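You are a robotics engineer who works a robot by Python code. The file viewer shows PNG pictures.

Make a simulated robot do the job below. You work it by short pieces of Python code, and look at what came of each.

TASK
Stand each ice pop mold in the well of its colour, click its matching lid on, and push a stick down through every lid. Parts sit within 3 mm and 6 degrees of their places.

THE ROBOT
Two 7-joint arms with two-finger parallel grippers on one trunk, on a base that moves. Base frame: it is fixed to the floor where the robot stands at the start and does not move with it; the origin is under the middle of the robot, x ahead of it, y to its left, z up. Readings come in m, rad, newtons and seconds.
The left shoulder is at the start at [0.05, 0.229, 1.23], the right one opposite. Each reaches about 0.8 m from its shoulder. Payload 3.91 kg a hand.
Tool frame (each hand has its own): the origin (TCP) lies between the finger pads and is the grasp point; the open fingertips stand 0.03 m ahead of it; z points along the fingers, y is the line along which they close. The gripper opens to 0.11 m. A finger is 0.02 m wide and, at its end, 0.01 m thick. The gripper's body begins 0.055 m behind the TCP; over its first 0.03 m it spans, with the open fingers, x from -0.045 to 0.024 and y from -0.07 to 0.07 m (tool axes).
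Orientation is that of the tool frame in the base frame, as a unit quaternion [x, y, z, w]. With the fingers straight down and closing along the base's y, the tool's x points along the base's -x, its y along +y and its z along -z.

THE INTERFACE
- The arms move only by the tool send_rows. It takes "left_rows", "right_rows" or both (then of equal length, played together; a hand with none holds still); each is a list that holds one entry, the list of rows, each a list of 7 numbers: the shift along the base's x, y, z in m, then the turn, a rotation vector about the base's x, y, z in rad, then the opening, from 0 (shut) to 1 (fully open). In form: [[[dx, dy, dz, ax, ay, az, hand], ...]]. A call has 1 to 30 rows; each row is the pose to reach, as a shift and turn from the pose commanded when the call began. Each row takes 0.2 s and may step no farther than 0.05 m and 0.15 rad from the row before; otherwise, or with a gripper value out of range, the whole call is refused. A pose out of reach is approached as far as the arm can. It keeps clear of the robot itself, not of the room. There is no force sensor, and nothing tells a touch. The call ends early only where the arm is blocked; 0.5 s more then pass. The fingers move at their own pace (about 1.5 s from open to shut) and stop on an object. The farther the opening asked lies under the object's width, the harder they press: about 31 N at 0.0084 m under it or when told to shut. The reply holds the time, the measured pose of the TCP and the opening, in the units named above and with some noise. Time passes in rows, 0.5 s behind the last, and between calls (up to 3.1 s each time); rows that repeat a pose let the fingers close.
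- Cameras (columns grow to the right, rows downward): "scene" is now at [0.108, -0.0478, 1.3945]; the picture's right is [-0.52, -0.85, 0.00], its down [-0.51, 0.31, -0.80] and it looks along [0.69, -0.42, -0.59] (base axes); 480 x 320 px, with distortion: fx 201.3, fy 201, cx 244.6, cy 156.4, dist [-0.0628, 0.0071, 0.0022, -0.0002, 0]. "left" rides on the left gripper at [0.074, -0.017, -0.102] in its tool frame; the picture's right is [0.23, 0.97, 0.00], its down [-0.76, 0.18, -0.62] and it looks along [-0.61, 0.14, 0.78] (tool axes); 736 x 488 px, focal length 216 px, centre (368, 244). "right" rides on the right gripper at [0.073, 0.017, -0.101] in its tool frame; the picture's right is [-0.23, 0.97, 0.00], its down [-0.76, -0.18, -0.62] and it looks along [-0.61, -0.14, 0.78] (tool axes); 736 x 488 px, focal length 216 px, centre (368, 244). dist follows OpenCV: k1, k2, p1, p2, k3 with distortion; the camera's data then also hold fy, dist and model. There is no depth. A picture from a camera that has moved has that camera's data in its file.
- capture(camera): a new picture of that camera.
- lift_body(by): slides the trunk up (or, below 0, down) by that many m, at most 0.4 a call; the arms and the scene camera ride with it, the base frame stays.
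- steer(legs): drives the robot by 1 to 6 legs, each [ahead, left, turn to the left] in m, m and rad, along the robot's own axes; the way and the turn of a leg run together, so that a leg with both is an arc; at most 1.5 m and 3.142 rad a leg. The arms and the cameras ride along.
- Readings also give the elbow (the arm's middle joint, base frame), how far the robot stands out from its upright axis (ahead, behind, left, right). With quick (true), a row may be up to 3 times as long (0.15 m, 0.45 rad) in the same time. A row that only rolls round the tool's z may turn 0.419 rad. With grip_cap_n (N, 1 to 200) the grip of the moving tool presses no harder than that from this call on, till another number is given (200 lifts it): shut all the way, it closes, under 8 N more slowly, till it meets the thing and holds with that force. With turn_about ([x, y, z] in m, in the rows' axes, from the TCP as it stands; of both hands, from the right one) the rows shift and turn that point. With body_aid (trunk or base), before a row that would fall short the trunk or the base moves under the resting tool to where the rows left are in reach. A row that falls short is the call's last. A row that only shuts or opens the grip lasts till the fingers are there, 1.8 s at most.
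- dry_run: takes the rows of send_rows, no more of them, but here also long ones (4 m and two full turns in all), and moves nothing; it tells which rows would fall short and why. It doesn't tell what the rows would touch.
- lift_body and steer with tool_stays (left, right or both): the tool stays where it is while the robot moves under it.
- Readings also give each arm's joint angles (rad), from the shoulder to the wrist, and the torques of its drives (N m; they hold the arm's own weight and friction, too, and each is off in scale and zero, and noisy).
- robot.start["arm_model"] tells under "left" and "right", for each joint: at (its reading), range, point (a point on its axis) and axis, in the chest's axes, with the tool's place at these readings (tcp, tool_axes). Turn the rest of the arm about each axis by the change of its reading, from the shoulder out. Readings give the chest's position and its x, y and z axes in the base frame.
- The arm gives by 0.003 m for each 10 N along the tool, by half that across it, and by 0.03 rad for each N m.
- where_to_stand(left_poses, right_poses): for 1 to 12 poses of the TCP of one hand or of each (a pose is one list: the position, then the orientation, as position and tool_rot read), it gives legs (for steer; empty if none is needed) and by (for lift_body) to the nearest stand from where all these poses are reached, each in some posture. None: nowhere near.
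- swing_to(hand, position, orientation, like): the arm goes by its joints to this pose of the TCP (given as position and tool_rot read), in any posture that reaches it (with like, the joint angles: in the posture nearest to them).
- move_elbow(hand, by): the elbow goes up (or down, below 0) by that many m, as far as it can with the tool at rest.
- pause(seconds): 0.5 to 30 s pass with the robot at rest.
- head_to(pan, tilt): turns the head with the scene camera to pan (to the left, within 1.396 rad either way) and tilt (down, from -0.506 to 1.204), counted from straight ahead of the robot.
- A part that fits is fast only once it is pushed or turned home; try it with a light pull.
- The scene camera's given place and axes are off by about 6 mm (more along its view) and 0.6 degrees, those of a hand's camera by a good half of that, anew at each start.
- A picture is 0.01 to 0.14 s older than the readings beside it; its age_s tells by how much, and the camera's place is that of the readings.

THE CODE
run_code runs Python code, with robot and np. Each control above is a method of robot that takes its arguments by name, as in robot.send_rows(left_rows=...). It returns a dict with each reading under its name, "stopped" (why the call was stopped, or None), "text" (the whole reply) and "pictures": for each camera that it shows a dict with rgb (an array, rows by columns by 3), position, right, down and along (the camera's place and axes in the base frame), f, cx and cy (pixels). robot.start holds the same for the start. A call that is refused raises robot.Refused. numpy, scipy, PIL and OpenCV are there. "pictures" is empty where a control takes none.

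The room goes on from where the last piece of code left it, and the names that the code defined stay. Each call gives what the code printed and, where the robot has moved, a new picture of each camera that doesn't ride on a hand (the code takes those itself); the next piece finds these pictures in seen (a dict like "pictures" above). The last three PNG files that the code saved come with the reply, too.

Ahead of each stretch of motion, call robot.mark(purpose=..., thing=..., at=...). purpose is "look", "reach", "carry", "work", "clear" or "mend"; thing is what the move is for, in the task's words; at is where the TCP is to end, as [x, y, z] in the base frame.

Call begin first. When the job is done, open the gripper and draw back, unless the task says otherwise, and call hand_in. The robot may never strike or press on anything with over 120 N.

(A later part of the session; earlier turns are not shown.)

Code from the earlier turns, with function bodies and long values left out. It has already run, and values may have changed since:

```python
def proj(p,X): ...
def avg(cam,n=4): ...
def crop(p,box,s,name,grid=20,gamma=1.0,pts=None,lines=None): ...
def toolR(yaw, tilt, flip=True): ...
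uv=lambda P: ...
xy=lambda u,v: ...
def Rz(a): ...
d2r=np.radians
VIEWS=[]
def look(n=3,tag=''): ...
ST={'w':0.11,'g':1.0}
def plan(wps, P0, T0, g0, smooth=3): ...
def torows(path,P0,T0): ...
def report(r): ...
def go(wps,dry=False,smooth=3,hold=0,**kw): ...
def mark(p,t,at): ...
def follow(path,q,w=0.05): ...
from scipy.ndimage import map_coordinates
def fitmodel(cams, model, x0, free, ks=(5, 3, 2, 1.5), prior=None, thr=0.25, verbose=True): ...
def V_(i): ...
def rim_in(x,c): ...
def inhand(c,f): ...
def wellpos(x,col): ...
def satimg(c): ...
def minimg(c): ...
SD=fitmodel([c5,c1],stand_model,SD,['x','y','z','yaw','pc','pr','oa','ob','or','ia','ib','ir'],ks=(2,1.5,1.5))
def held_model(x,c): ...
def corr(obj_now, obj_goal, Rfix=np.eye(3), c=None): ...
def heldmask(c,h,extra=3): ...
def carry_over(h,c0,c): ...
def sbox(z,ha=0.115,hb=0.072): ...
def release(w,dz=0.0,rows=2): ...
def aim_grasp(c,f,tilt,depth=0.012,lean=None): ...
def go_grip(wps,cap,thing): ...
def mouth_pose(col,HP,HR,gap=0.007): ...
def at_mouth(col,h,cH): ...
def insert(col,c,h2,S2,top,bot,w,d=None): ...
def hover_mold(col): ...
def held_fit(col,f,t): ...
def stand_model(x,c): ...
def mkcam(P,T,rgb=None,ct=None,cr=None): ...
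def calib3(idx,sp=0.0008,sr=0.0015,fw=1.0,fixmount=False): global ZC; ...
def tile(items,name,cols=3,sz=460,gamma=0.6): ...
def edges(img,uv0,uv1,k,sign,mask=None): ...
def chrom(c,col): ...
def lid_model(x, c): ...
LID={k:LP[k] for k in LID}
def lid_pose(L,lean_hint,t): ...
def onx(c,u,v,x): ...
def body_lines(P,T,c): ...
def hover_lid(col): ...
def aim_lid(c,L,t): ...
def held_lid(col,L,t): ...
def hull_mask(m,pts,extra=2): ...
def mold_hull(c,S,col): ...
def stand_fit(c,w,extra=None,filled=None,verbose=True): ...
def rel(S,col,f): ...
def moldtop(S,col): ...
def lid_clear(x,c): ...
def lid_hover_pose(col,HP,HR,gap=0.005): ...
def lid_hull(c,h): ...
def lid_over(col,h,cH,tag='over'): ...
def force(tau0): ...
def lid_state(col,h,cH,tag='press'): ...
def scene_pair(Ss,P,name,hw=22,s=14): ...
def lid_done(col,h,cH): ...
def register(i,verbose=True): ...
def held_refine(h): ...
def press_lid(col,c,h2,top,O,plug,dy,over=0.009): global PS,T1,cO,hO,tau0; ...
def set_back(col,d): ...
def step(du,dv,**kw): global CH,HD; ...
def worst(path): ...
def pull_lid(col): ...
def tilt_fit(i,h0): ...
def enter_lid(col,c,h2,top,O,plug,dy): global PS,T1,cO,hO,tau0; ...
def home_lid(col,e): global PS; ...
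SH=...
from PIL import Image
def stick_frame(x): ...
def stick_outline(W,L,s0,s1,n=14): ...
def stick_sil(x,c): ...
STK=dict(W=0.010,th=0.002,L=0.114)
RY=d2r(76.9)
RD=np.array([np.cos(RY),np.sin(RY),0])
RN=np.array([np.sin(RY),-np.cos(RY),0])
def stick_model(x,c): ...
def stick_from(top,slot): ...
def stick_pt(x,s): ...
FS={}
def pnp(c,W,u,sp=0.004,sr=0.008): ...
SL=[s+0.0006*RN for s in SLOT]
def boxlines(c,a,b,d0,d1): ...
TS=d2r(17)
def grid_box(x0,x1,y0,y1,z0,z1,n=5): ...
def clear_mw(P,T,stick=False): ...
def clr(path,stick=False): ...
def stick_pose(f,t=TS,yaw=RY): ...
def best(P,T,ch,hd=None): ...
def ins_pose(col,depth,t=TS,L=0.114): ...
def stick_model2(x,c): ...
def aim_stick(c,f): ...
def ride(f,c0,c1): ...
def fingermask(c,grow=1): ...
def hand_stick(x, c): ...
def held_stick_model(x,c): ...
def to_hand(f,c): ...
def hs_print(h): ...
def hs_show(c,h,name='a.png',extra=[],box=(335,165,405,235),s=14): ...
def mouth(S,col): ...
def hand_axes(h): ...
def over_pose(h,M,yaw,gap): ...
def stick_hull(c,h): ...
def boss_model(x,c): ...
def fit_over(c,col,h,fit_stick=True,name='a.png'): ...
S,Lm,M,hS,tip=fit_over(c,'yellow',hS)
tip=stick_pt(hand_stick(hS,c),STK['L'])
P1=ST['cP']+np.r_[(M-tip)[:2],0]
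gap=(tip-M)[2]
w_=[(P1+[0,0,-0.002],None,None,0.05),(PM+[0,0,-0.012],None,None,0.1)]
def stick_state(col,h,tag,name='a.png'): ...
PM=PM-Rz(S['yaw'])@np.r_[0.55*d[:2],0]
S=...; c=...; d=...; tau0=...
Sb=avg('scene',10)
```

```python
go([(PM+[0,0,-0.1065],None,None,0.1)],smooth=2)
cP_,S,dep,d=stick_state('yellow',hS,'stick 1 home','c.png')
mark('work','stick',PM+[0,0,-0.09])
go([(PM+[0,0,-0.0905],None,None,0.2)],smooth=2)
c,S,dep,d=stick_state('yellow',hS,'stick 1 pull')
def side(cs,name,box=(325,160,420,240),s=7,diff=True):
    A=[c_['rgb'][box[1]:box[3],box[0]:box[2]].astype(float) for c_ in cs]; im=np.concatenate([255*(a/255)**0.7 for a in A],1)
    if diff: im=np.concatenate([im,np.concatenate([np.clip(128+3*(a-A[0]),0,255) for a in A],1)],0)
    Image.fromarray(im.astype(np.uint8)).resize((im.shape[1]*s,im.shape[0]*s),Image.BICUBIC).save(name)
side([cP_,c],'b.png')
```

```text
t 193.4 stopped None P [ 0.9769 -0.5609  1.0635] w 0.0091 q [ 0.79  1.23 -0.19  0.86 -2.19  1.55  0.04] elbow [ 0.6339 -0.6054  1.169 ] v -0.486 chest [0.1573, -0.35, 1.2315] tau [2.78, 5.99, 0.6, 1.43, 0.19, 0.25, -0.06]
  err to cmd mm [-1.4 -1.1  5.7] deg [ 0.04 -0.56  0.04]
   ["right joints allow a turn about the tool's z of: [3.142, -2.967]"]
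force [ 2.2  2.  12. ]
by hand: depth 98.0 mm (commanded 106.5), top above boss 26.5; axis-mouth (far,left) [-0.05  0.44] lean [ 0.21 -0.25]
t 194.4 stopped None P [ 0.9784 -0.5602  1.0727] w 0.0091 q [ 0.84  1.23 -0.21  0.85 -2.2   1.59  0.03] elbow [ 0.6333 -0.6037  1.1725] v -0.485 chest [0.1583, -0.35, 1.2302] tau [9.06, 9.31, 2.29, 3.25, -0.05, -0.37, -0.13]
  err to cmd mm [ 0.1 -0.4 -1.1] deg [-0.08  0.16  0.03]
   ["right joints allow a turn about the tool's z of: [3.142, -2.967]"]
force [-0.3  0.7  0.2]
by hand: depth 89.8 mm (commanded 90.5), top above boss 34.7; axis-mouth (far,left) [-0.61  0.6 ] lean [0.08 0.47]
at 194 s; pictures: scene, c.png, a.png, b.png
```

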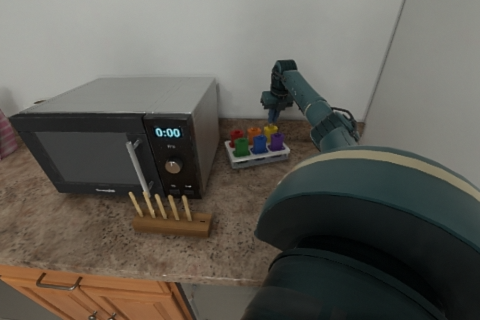

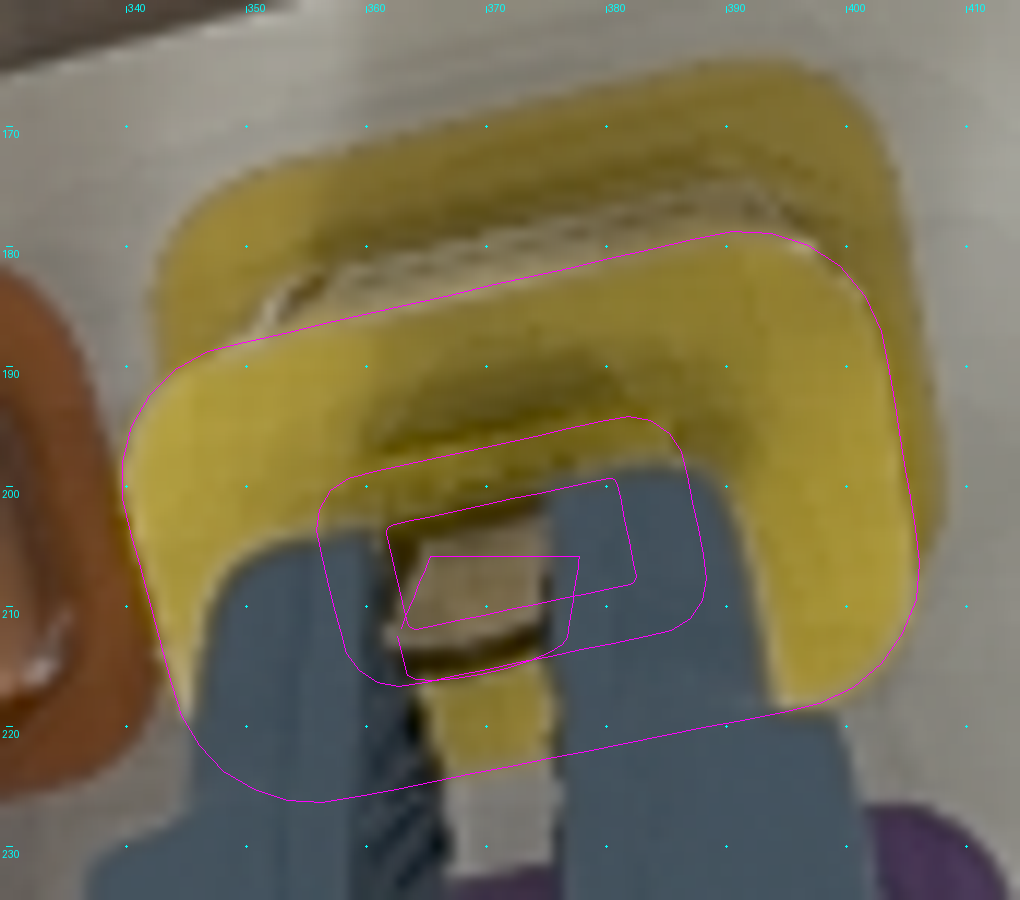

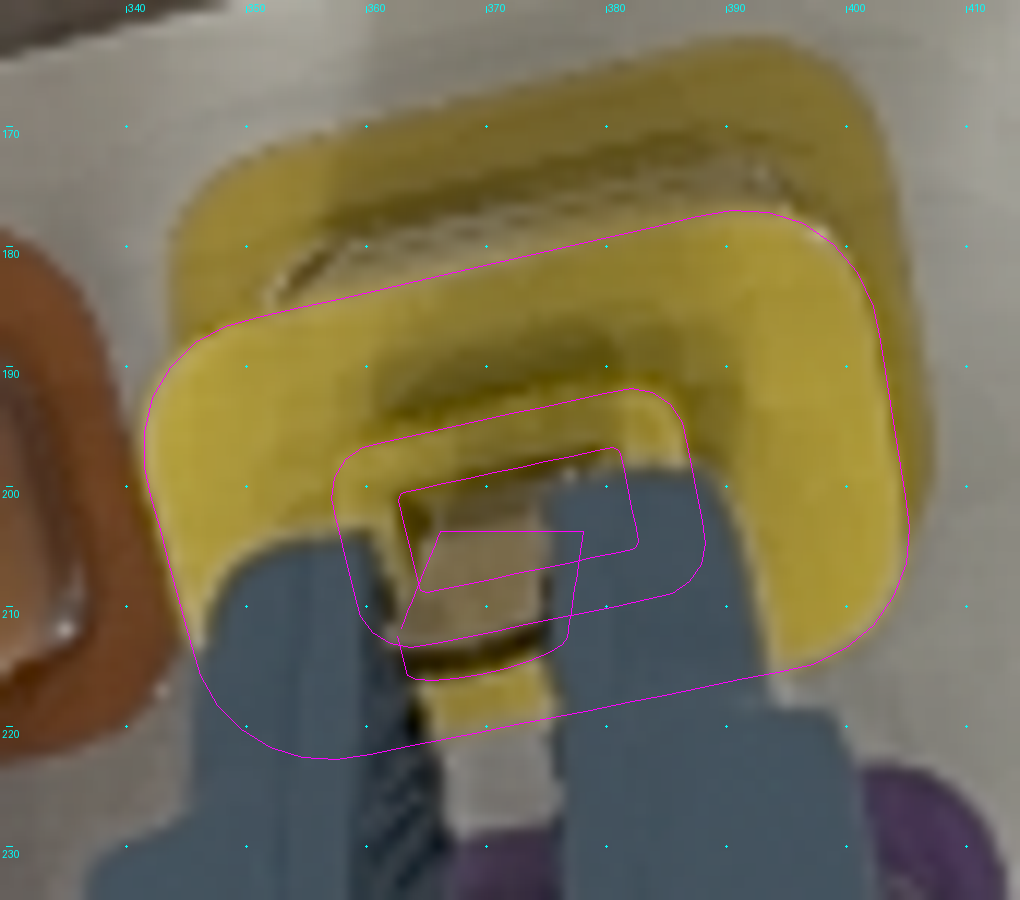

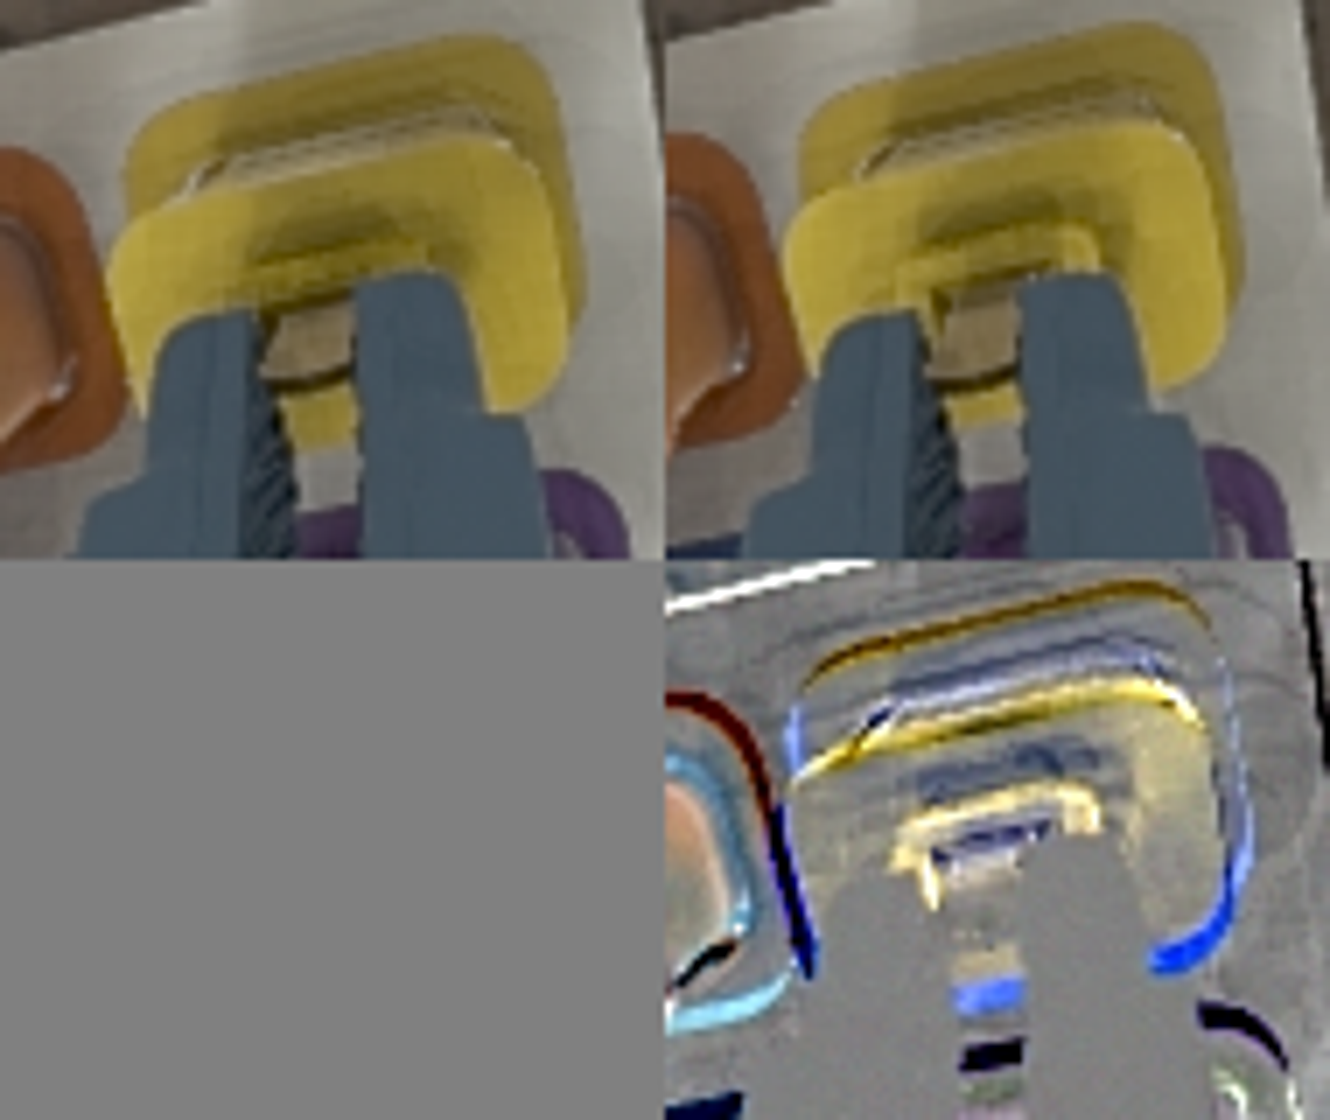

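```python
mark('work','stick',PM+[0,0,-0.098])
go([(PM+[0.0003,0,-0.099],None,None,0.15),(PM+[0.0008,0,-0.1145],None,None,0.1)],smooth=2)
cP_,S,dep,d=stick_state('yellow',hS,'stick 1 home2','c.png')
go([(PM+[0,0,-0.093],None,None,0.25)],smooth=2)
c,S,dep,d=stick_state('yellow',hS,'stick 1 pull2')
side([cP_,c],'b.png')
```

```text
t 195.9 stopped None P [ 0.9789 -0.562   1.0624] w 0.0091 q [ 0.78  1.24 -0.19  0.85 -2.18  1.53  0.04] elbow [ 0.6337 -0.6108  1.1701] v -0.491 chest [0.1557, -0.3495, 1.2322] tau [0.13, 2.84, -1.21, -0.63, 0.05, 0.67, -0.16]
  err to cmd mm [-0.3 -2.2 12.5] deg [ 0.14 -1.22 -0.05]
   ["right joints allow a turn about the tool's z of: [3.142, -2.967]"]
force [ 0.8  2.2 20.6]
by hand: depth 99.9 mm (commanded 114.5), top above boss 24.6; axis-mouth (far,left) [ 1.72 -0.04] lean [ 0.3  -0.92]
t 196.9 stopped None P [ 0.9775 -0.561   1.0706] w 0.0091 q [ 0.85  1.23 -0.22  0.84 -2.2   1.58  0.03] elbow [ 0.6359 -0.6021  1.1735] v -0.483 chest [0.1591, -0.3517, 1.2306] tau [8.49, 9.74, 2.62, 3.73, 0.05, -0.42, -0.12]
  err to cmd mm [-0.8 -1.2 -0.8] deg [-0.15  0.13 -0.01]
   ["right joints allow a turn about the tool's z of: [3.142, -2.967]"]
force [ 0.7  0.9 -0.2]
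by hand: depth 92.1 mm (commanded 93.0), top above boss 32.4; axis-mouth (far,left) [0.36 0.92] lean [0.01 0.43]
at 197 s; pictures: scene, c.png, a.png, b.png
```

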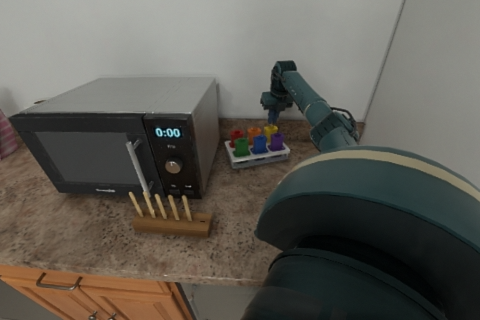

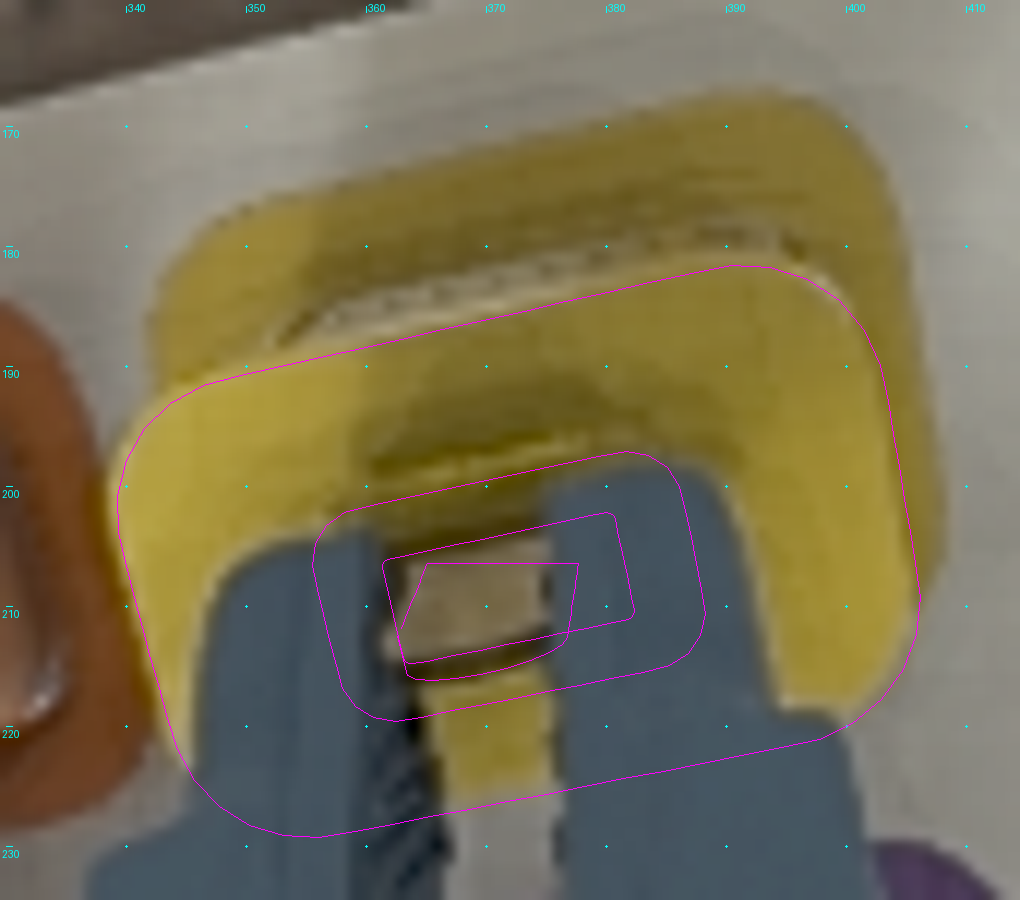

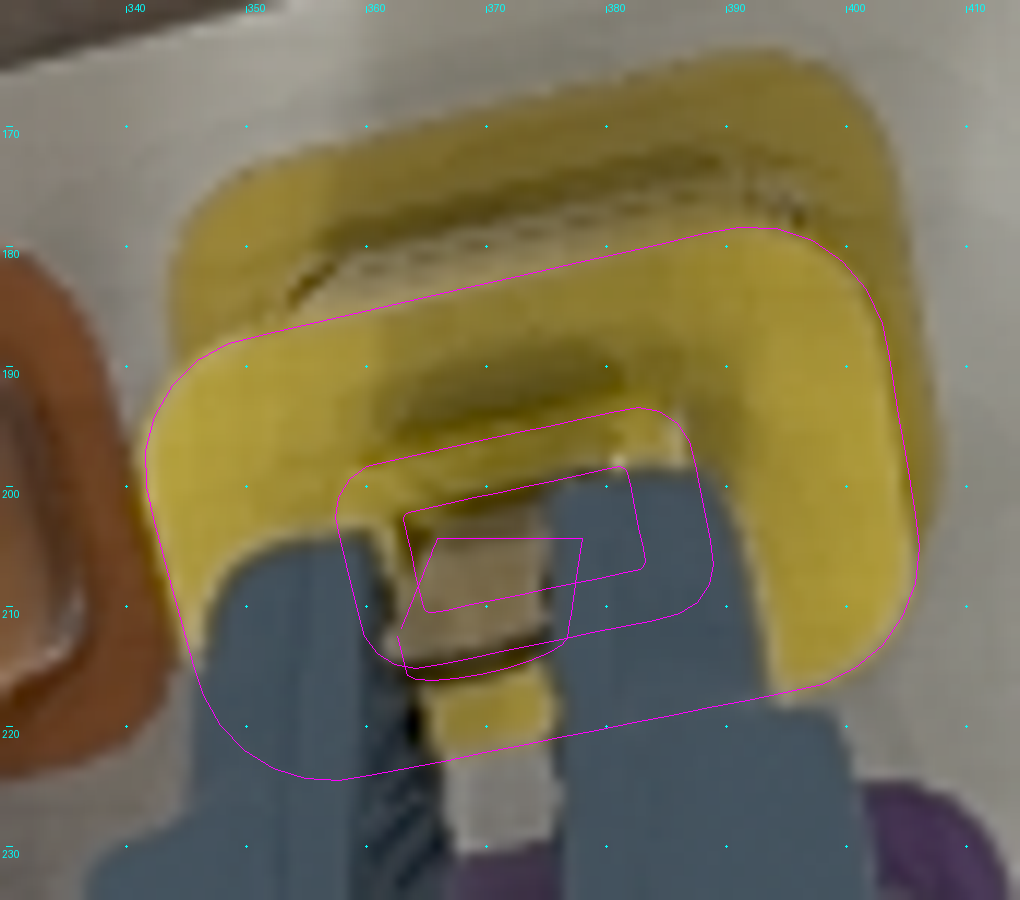

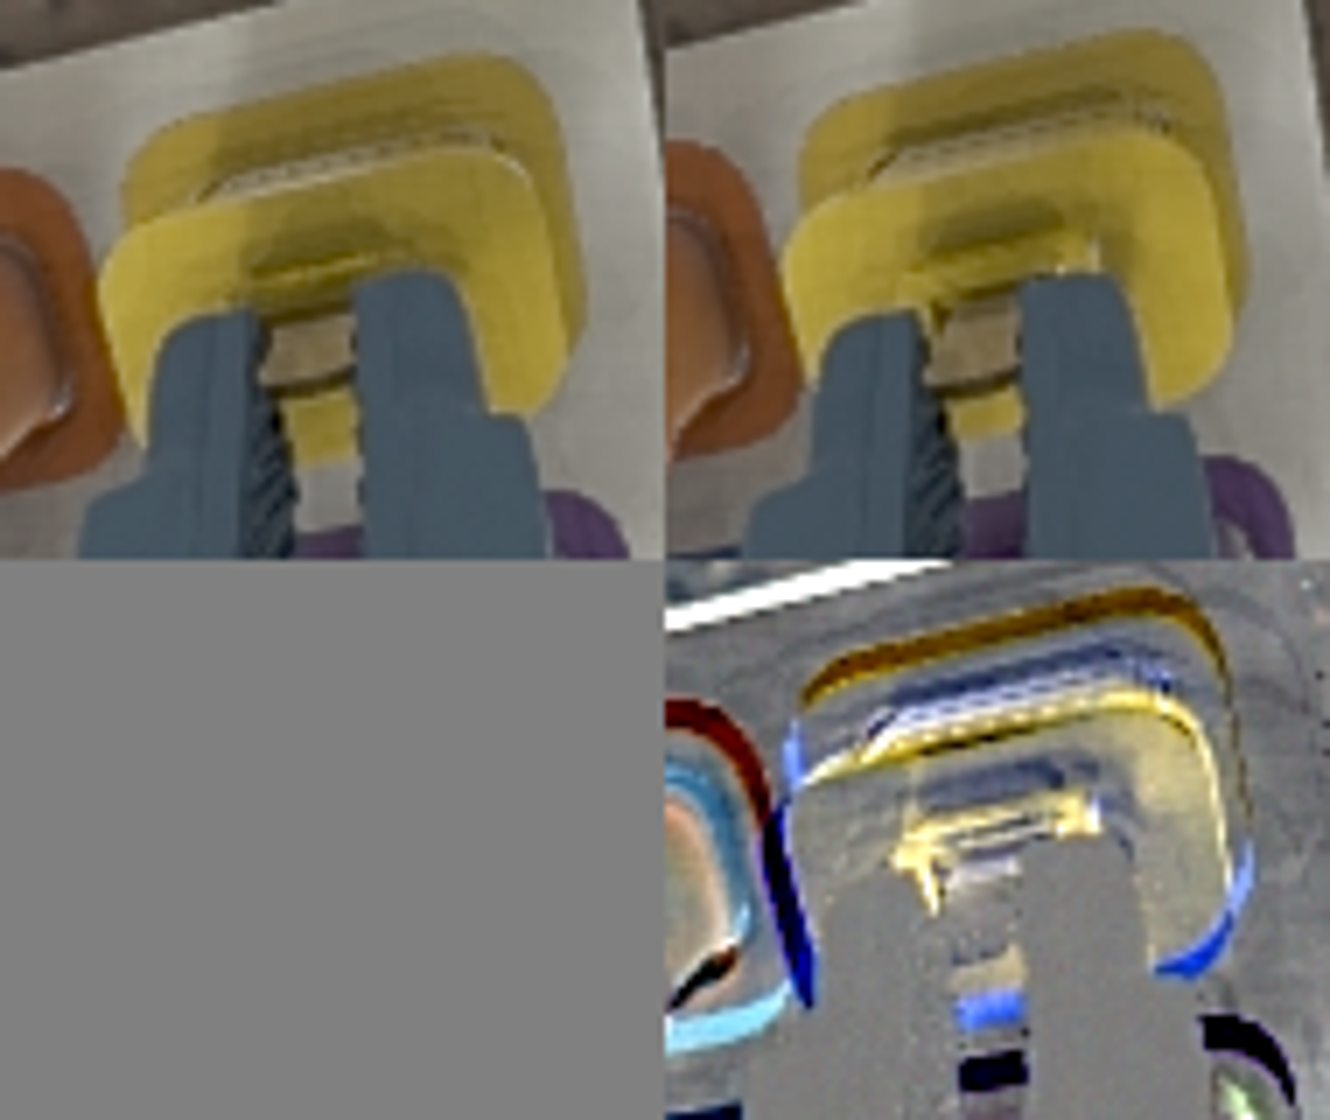

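```python
mark('carry','stick',PM+[0,0,-0.1005])
def set_down(P,w=0.022,sp=0.15,pre=[]):
    path=plan(pre+[(P,None,None,sp)],ST['cP'],ST['cT'],0.0,2); path+=[path[-1]]
    r=robot.send_rows(right_rows=[torows(path,ST['cP'],ST['cT'])]); ST['cP'],ST['cT'],ST['g']=path[-1]; report(r)
set_down(PM+[0,-0.0003,-0.1015])
c,S,dep,d=stick_state('yellow',hS,'stick 1 down','c.png')
mark('clear','stick',ST['cP']+[0,0,0.035]); release(0.022)
c=look(4,'stick 1 released'); crop(c,(330,160,415,235),12,'a.png',10,0.7)
Ps,Ts_=stick_pose(dict(FS[1],rx=0,ry=0)); P0=ST['cP']
wps=[(P0+[0,0,0.036],None),(np.r_[xy(0.88,-0.32),1.105],toolR(d2r(-2),TS)),(np.r_[xy(0.69,-0.215),1.103],Ts_),(Ps+[0,0,0.034],Ts_,0.022,0.7),(Ps+[0,0,0.025],Ts_,0.022,0.4)]
path=go(wps,dry=True); print(clr(path)); q=follow(path,np.array(ST['q']))
```

```text
t 197.8 stopped None P [ 0.9794 -0.5599  1.0632] w 0.0091 q [ 0.82  1.23 -0.22  0.84 -2.19  1.56  0.03] elbow [ 0.6347 -0.602   1.174 ] v -0.483 chest [0.1592, -0.3517, 1.2308] tau [7.45, 9.36, 2.46, 3.6, 0.08, -0.41, -0.08]
  err to cmd mm [1.1 0.2 0.3] deg [-0.06 -0.03  0.05]
   ["right joints allow a turn about the tool's z of: [3.142, -2.967]"]
force [0.9 1.1 1.4]
by hand: depth 99.7 mm (commanded 101.5), top above boss 24.8; axis-mouth (far,left) [1.08 1.25] lean [0.11 0.28]
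t 198.4 stopped None P [ 0.9802 -0.5608  1.0602] w 0.0219 q [ 0.82  1.23 -0.22  0.84 -2.19  1.56  0.04] elbow [ 0.6359 -0.6032  1.171 ] v -0.484 chest [0.1594, -0.3517, 1.2307] tau [9.3, 9.42, 2.41, 3.25, -0.02, -0.37, -0.13]
  err to cmd mm [ 1.8 -0.8 -2.6] deg [-0.08  0.03  0.02]
   ["right joints allow a turn about the tool's z of: [3.142, -2.967]"]
15 rows: every row is in reach
[34. 79. 52.]
[ 0.977 -0.56   1.074] [ 0.85  1.24 -0.22  0.86 -2.2   1.59  0.04] 0.0000 [ 0.64 -0.6   1.17] v -0.49
[ 0.963 -0.552  1.091] [ 0.76  1.28 -0.18  0.99 -2.14  1.64  0.14] 0.0001 [ 0.63 -0.62  1.18] v -0.50
[ 0.93  -0.534  1.101] [ 0.47  1.34  0.03  1.22 -2.06  1.68  0.33] 0.0002 [ 0.61 -0.64  1.18] v -0.53
[ 0.891 -0.512  1.102] [ 0.23  1.26  0.33  1.46 -2.14  1.82  0.48] 0.0002 [ 0.6  -0.65  1.15] v -0.53
[ 0.851 -0.49   1.104] [ 0.15  1.19  0.44  1.67 -2.17  1.93  0.63] 0.0001 [ 0.6  -0.65  1.12] v -0.53
[ 0.813 -0.466  1.104] [ 0.1   1.16  0.46  1.84 -2.15  2.01  0.81] 0.0000 [ 0.59 -0.65  1.11] v -0.53
[ 0.776 -0.44   1.105] [ 0.05  1.21  0.42  1.99 -2.05  2.01  1.04] 0.0000 [ 0.59 -0.65  1.13] v -0.54
[ 0.741 -0.411  1.104] [ 0.12  1.26  0.29  2.1  -1.97  2.01  1.27] 0.0001 [ 0.6  -0.65  1.14] v -0.54
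[ 0.706 -0.383  1.104] [ 0.33  1.31  0.02  2.2  -1.89  2.01  1.51] 0.0002 [ 0.61 -0.64  1.16] v -0.53
[ 0.671 -0.354  1.103] [ 0.72  1.32 -0.41  2.28 -1.82  2.01  1.75] 0.0003 [ 0.63 -0.62  1.18] v -0.51
[ 0.646 -0.325  1.101] [ 1.07  1.25 -0.8   2.3  -1.78  2.01  1.93] 0.0002 [ 0.64 -0.59  1.19] v -0.47
[ 0.632 -0.296  1.096] [ 1.23  1.15 -0.99  2.28 -1.78  2.01  2.04] 0.0001 [ 0.66 -0.56  1.19] v -0.44
[ 0.624 -0.268  1.089] [ 1.28  1.05 -1.08  2.23 -1.81  2.01  2.1 ] 0.0000 [ 0.66 -0.53  1.19] v -0.41
[ 0.62  -0.253  1.082] [ 1.28  1.   -1.11  2.2  -1.83  2.01  2.13] 0.0000 [ 0.66 -0.51  1.18] v -0.39
[ 0.619 -0.251  1.078] [ 1.27  0.99 -1.11  2.2  -1.84  2.    2.13] 0.0000 [ 0.66 -0.51  1.18] v -0.39
at 198 s; pictures: scene, c.png, a.png
```

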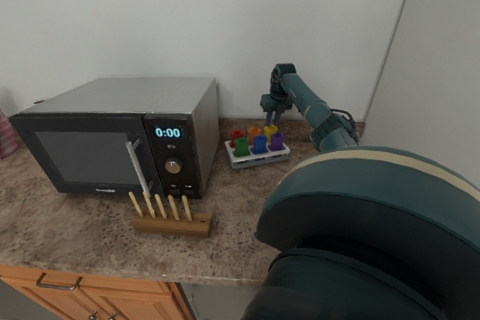

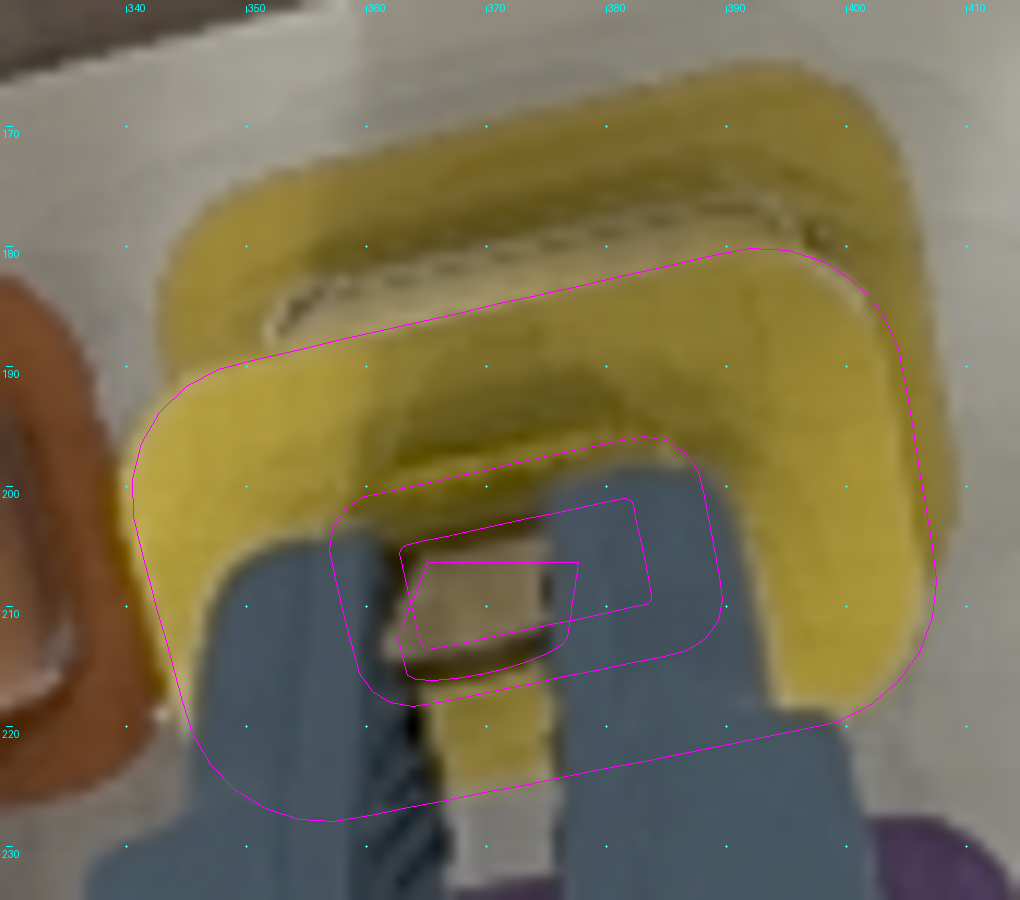

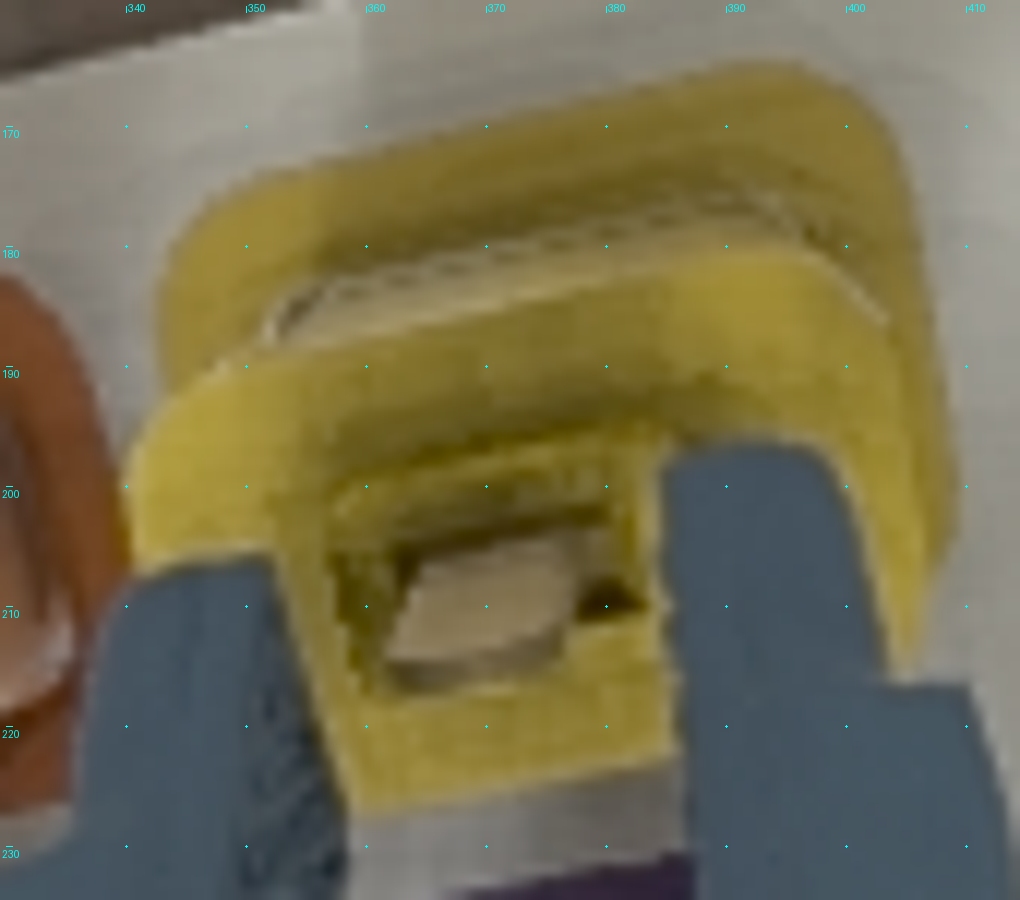

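```python
BOT=[np.r_[(SL[k]-0.0007*RN)[:2],1.0372-0.1245] for k in range(6)]
def rack_stick(x):
    top=np.array([x['x'],x['y'],x['z']]); a=top-np.array([x['px'],x['py'],1.0372-0.1245]); a/=np.linalg.norm(a)
    return dict(STK,x=x['x'],y=x['y'],z=x['z'],yaw=RY,rx=-a[1],ry=a[0],s1=0.088)
def rack_model(x,c): return stick_model2(rack_stick(x),c)
def edge_score(f,c):
    sc=0
    for P,Po,img,sg,vis in stick_model2(f,c):
        u0=proj(c,P); n=proj(c,Po)-u0; t_=np.roll(u0,-1,0)-np.roll(u0,1,0); m=np.c_[t_[:,1],-t_[:,0]]; m/=np.linalg.norm(m,axis=1)[:,None]+1e-9; m*=np.sign((n*m).sum(1))[:,None]
        I=lambda q:map_coordinates(img,[q[:,1],q[:,0]],order=1,mode='nearest'); g=I(u0+0.9*m)-I(u0-0.9*m)
        ok=c['mask'][np.clip(u0[:,1].round().astype(int),0,487),np.clip(u0[:,0].round().astype(int),0,735)]>0
        sc+=(np.minimum(abs(g),25)/25 if sg==0 else np.clip(-g,-0.12,0.12)/0.12)[ok].sum()
    return sc
def refit_stick(c,k,verbose=True):
    c['mask']=fingermask(c); c['usehue']=True; B=BOT[k]; cand=[]
    for dn in np.arange(-0.005,0.0051,0.0005):
        for da in np.arange(-0.002,0.0021,0.001):
            p=B+dn*RN+da*RD; x=dict(x=p[0],y=p[1],z=1.0372,px=B[0],py=B[1]); cand.append((edge_score(rack_stick(x),c),x))
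    x=max(cand,key=lambda a:a[0])[1]
    x=fitmodel([c],rack_model,x,['x','y','px','py'],ks=(1.2,1.2),prior={'px':(B[0],0.0002),'py':(B[1],0.0002)},verbose=False)
    f=rack_stick(x); d=np.array([x['x'],x['y'],0])-B; e=np.array([x['px'],x['py'],0])-B
    if verbose: print('stick',k+1,'top rel. slot (along,far) %.2f %.2f; foot %.2f %.2f; rms %.2f n %d'%(d@RD*1e3,d@RN*1e3,e@RD*1e3,e@RN*1e3,x['rms'],x['n']))
    return f
cL=V_([i for i,v in enumerate(VIEWS) if v['tag']=='stick 1 lifted'][0]); w_save=ST['w']
for k in range(1,6): FS[k]=refit_stick(cL,k)
crop(cL,(220,160,420,260),6,'b.png',20,0.8,lines=[proj(cL,stick_sil(FS[k],cL)[0]) for k in range(1,6)])
DEP=0.017
ERR=np.array([0.0,-0.0018,-0.0018])
Ps,Ts_=stick_pose(FS[1]); Ps=Ps-ERR; P0=ST['cP']
wps=[(P0+[0,0,0.036],None),(np.r_[xy(0.88,-0.32),1.105],toolR(d2r(-2),TS)),(np.r_[xy(0.69,-0.215),1.103],Ts_),(Ps+[0,0,0.038],Ts_,0.022,0.7),(Ps+[0,0,0.027],Ts_,0.022,0.4)]
def ok(wps):
    path=plan(wps,ST['cP'],ST['cT'],ST['g']); txt=robot.dry_run(right_rows=[torows(path,ST['cP'],ST['cT'])[:30]])['text']; print(len(path),txt,'clear',clr(path)); return 'every row is in reach' in txt
if ok(wps):
    mark('reach','stick',Ps); go(wps)
    c=look(4,'stick 2 hover'); c=register(len(VIEWS)-1)
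    for k in range(1,6): FS[k]=refit_stick(c,k)
    crop(c,(180,150,420,290),6,'a.png',20,0.8,lines=[proj(c,stick_sil(FS[k],c)[0]) for k in range(1,6)])
```

```text
stick 2 top rel. slot (along,far) 0.49 -0.56; foot 0.04 0.06; rms 0.28 n 48
stick 3 top rel. slot (along,far) 1.00 -3.08; foot 0.03 0.19; rms 0.20 n 50
stick 4 top rel. slot (along,far) 0.63 -3.16; foot 0.02 0.06; rms 0.27 n 57
stick 5 top rel. slot (along,far) 0.97 3.00; foot -0.02 -0.03; rms 0.36 n 42
stick 6 top rel. slot (along,far) 1.29 -3.54; foot 0.01 0.10; rms 0.25 n 47
16 every row is in reach clear [37. 80. 51.]
t 202.1 stopped None P [ 0.6146 -0.2479  1.0755] w 0.0219 q [-0.72  2.37  0.66  2.2  -1.46  1.25  2.21] elbow [ 0.6217 -0.4955  1.3939] v -0.380 chest [0.1583, -0.3506, 1.2297] tau [10.25, 3.3, 2.93, -1.28, -0.25, 0.01, -0.12]
  err to cmd mm [-0.6 -0.6 -1.6] deg [-0.09  0.2   0.  ]
   ["right joints allow a turn about the tool's z of: [0.698, -5.236]"]
register 1016 [ 0.39 -0.74 -0.27  0.31 -0.49 -1.35] mad 0.07
stick 2 top rel. slot (along,far) 0.48 -0.40; foot -0.02 0.09; rms 0.34 n 52
stick 3 top rel. slot (along,far) 0.28 -3.06; foot 0.19 0.93; rms 0.13 n 35
stick 4 top rel. slot (along,far) 0.89 -3.35; foot -0.02 0.02; rms 0.22 n 51
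stick 5 top rel. slot (along,far) 0.02 3.08; foot -0.03 -0.02; rms 0.47 n 44
stick 6 top rel. slot (along,far) 0.86 -3.53; foot 0.01 0.04; rms 0.14 n 37
at 202 s; pictures: scene, b.png, a.png
```

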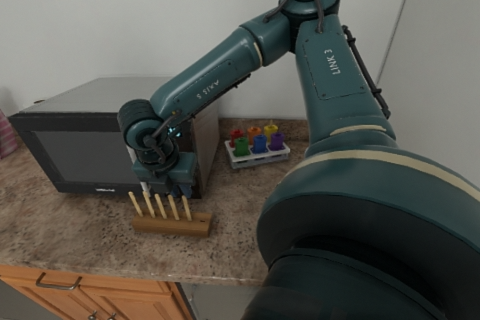

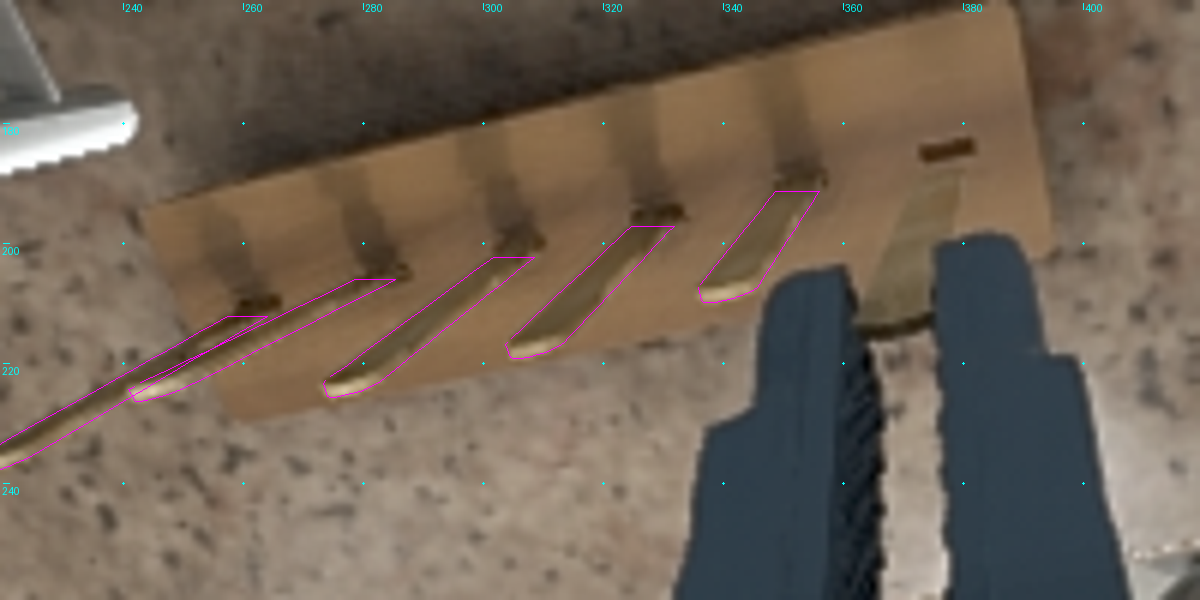

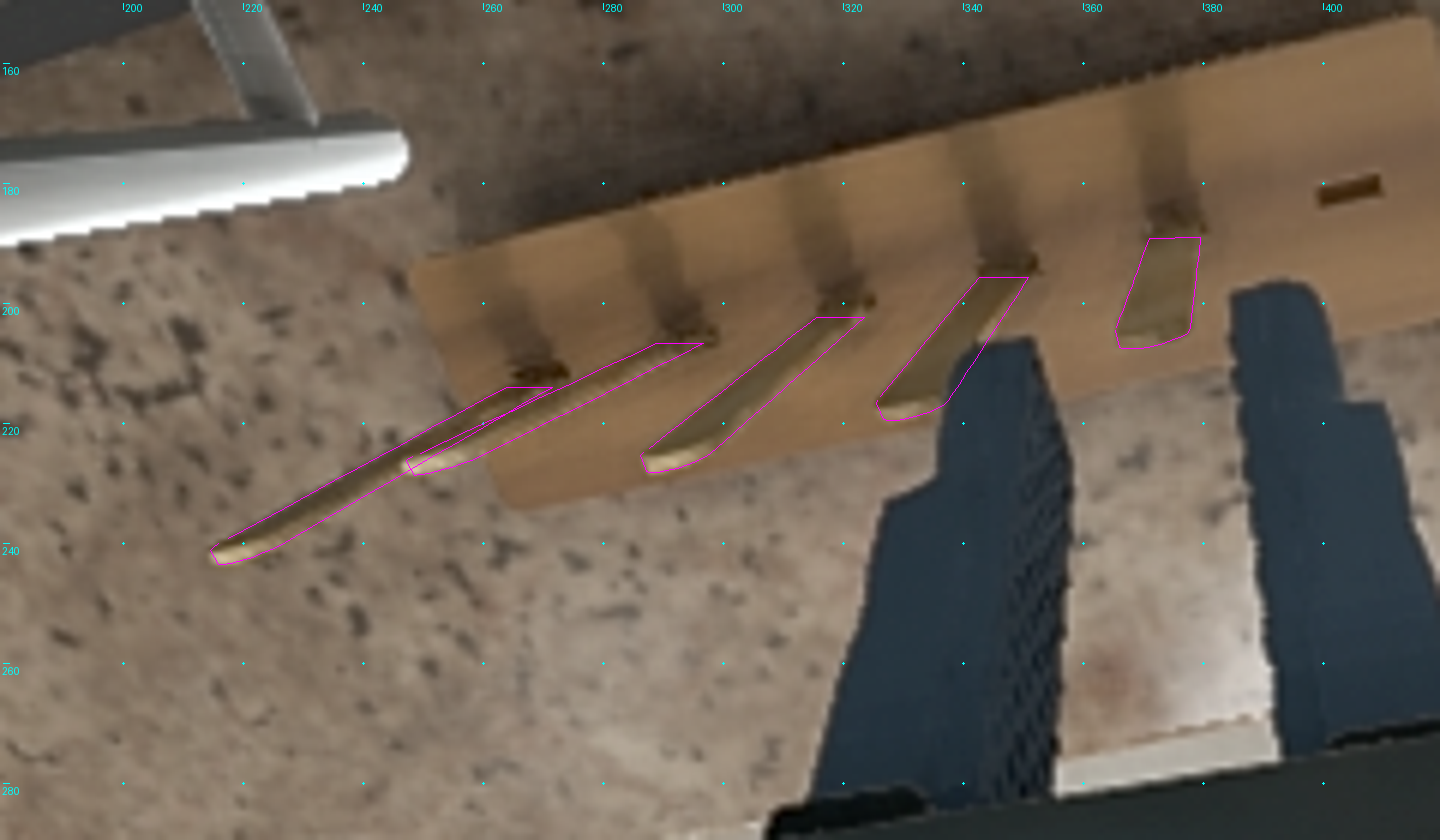

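```python
def take_stick(k,c):
    Pc,Tc,Pt,Tt=aim_stick(c,FS[k]); e=c['P']-ST['cP']; Pc[:2]+=0.5*(e-ERR)[:2]
    w_=[(Pc+[0,0,0.015],Tc,0.021,0.35),(Pc,Tc,0.019,0.28)]
    if not ok(w_): return None
    go_grip(w_,200,'stick')
    cH=look(4,'stick %d held'%(k+1)); cH=register(len(VIEWS)-1); print('true-target',((cH['P']-Pt)*1000).round(2))
    h0=dict(to_hand(FS[k],cH),s1=0.088); hs_print(h0); cH['mask']=fingermask(cH); cH['usehue']=True
    h=fitmodel([cH],held_stick_model,h0,['tx','by'],ks=(1.5,1.2),prior={k_:(h0[k_],0.0006) for k_ in('tx','by')}); hs_print(h)
    hs_show(cH,h); h['s1']=None; return cH,h
cH,hS=take_stick(1,c)
def carry_wps(k,col,h):
    ax=stick_frame(FS[k])[1][:,2]; P0=ST['cP'].copy(); Pw,Tw=over_pose(h,mouth(SD,col),SD['yaw'],0.006); Pw=Pw+[0.0,0.0015,0.0018]
    u0,v0=uv(P0); uw,vw=uv(Pw); zt=Pw[2]+0.013
    w_=[(P0+0.034*ax,None,None,0.4),(P0+0.034*ax+[0,0,0.022],None,None,0.8)]
    if v0>-0.16: w_.append((np.r_[xy(u0+0.005,-0.19),P0[2]+0.056+min(0.03,(v0+0.19)*0.4)],None))
    w_+=[(np.r_[xy(0.72,-0.26),1.16],None),(np.r_[xy(uw-0.09,min(vw+0.02,-0.265)),zt],Tw),(Pw+[-0.012,0,0.013],Tw),(Pw+[0,0,0.010],Tw,None,0.5),(Pw,Tw,None,0.2)]
    return w_,Pw
wps,Pw=carry_wps(1,'orange',hS); path=go(wps,dry=True); print(clr(path,True))
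```

```text
4 every row is in reach clear [39. 80. 63.]
t 203.6 stopped None P [ 0.6156 -0.2481  1.0486] w 0.0087 q [-0.78  2.38  0.63  2.21 -1.54  1.19  2.26] elbow [ 0.6282 -0.4856  1.386 ] v -0.369 chest [0.1583, -0.3505, 1.2297] tau [10.18, 3.22, 3.34, -1.54, -0.07, 0.07, -0.14]
  err to cmd mm [ 0.  -0.5 -1.5] deg [-0.06  0.31 -0.07]
   ["right joints allow a turn about the tool's z of: [0.698, -5.236]"]
register 902 [ 0.75 -1.32 -0.35 -0.91 -1.21 -0.44] mad 0.06
true-target [ 0.92 -0.28 -0.  ]
in hand: top x 6.07 z 13.45 tip x -30.21 y 0.10 mm; tilt 16.94 roll -0.09 deg
{'tx': 0.0062, 'by': -0.0014, 'rms': 0.2579, 'n': 25.0}
in hand: top x 6.21 z 13.45 tip x -30.21 y -1.45 mm; tilt 17.01 roll -0.80 deg
17 rows: every row is in reach
[39. 80. 62.]
at 204 s; pictures: scene, a.png
```

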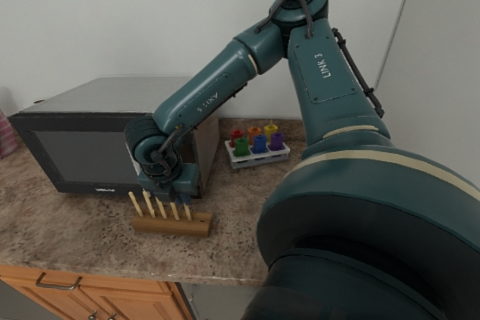

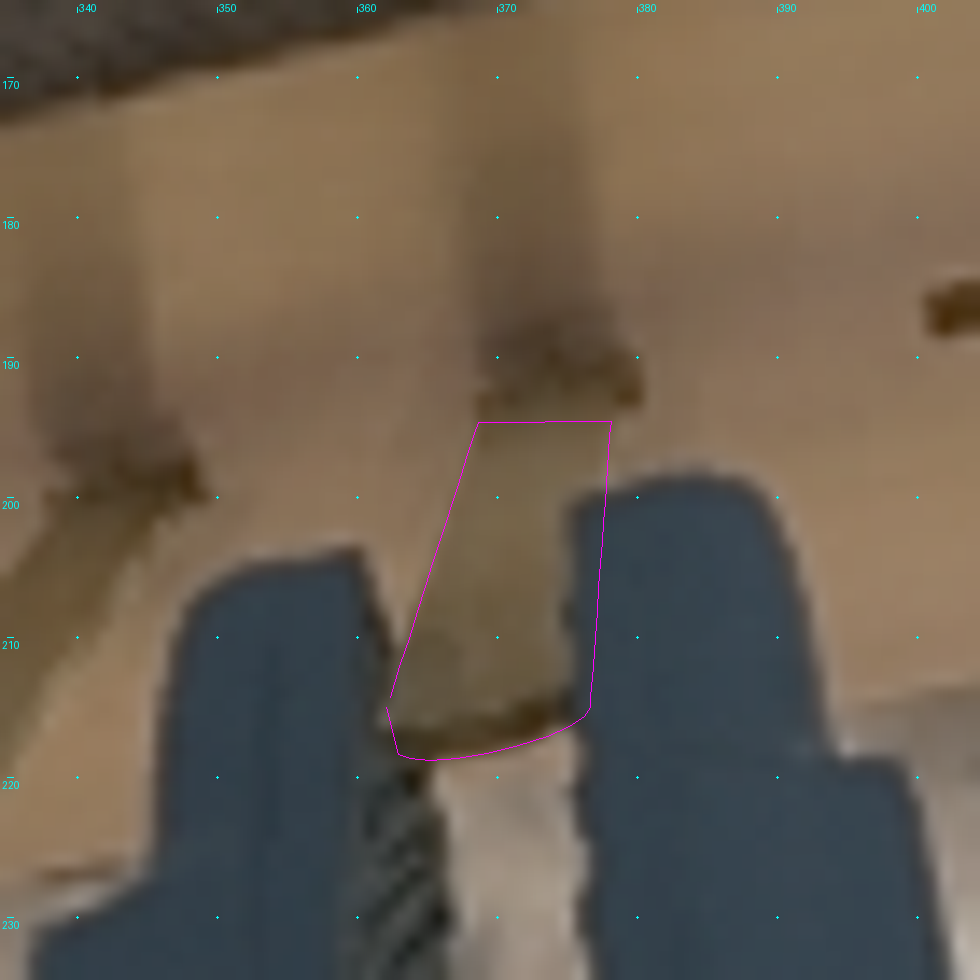

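```python
hS['by']=0.0; wps,Pw=carry_wps(1,'orange',hS)
mark('carry','stick',Pw); go(wps)
c=look(4,'stick 2 over orange'); S,Lm,M,hS,tip=fit_over(c,'orange',hS); crop(c,(340,160,410,230),14,'b.png',10,0.7)
```

```text
t 207.3 stopped None P [ 0.9687 -0.4888  1.1638] w 0.0087 q [-0.66  1.98  0.51  0.91 -1.28  1.34  0.26] elbow [ 0.6303 -0.5932  1.3263] v -0.475 chest [0.1581, -0.3507, 1.231] tau [9.88, 10.35, 3.09, -1.95, -0.02, -0.44, -0.16]
  err to cmd mm [ 1.4 -1.4 -1.4] deg [-0.25 -0.23 -0.19]
   ["right joints allow a turn about the tool's z of: [2.793, -3.142]"]
{'x': 0.9474, 'y': -0.4935, 'z': 0.96, 'yaw': 8.13, 'rms': 0.1329, 'n': 145.0}
{'tx': 0.0082, 'bx': -0.0292, 'by': 0.0002, 'rms': 0.2356, 'n': 63.0}
in hand: top x 8.18 z 13.45 tip x -29.19 y 0.16 mm; tilt 17.47 roll -0.06 deg
{'x': 0.9794, 'y': -0.4882, 'yaw': 98.13, 'rms': 0.2348, 'n': 64.0}
lid-well [-0.26  0.74 53.8   0.  ]
tip-mouth mm (far,left,up) [ 0.48 -0.27  7.06] stick lean deg [-0.38  0.22] yaw -0.27
at 207 s; pictures: scene, a.png, b.png
```

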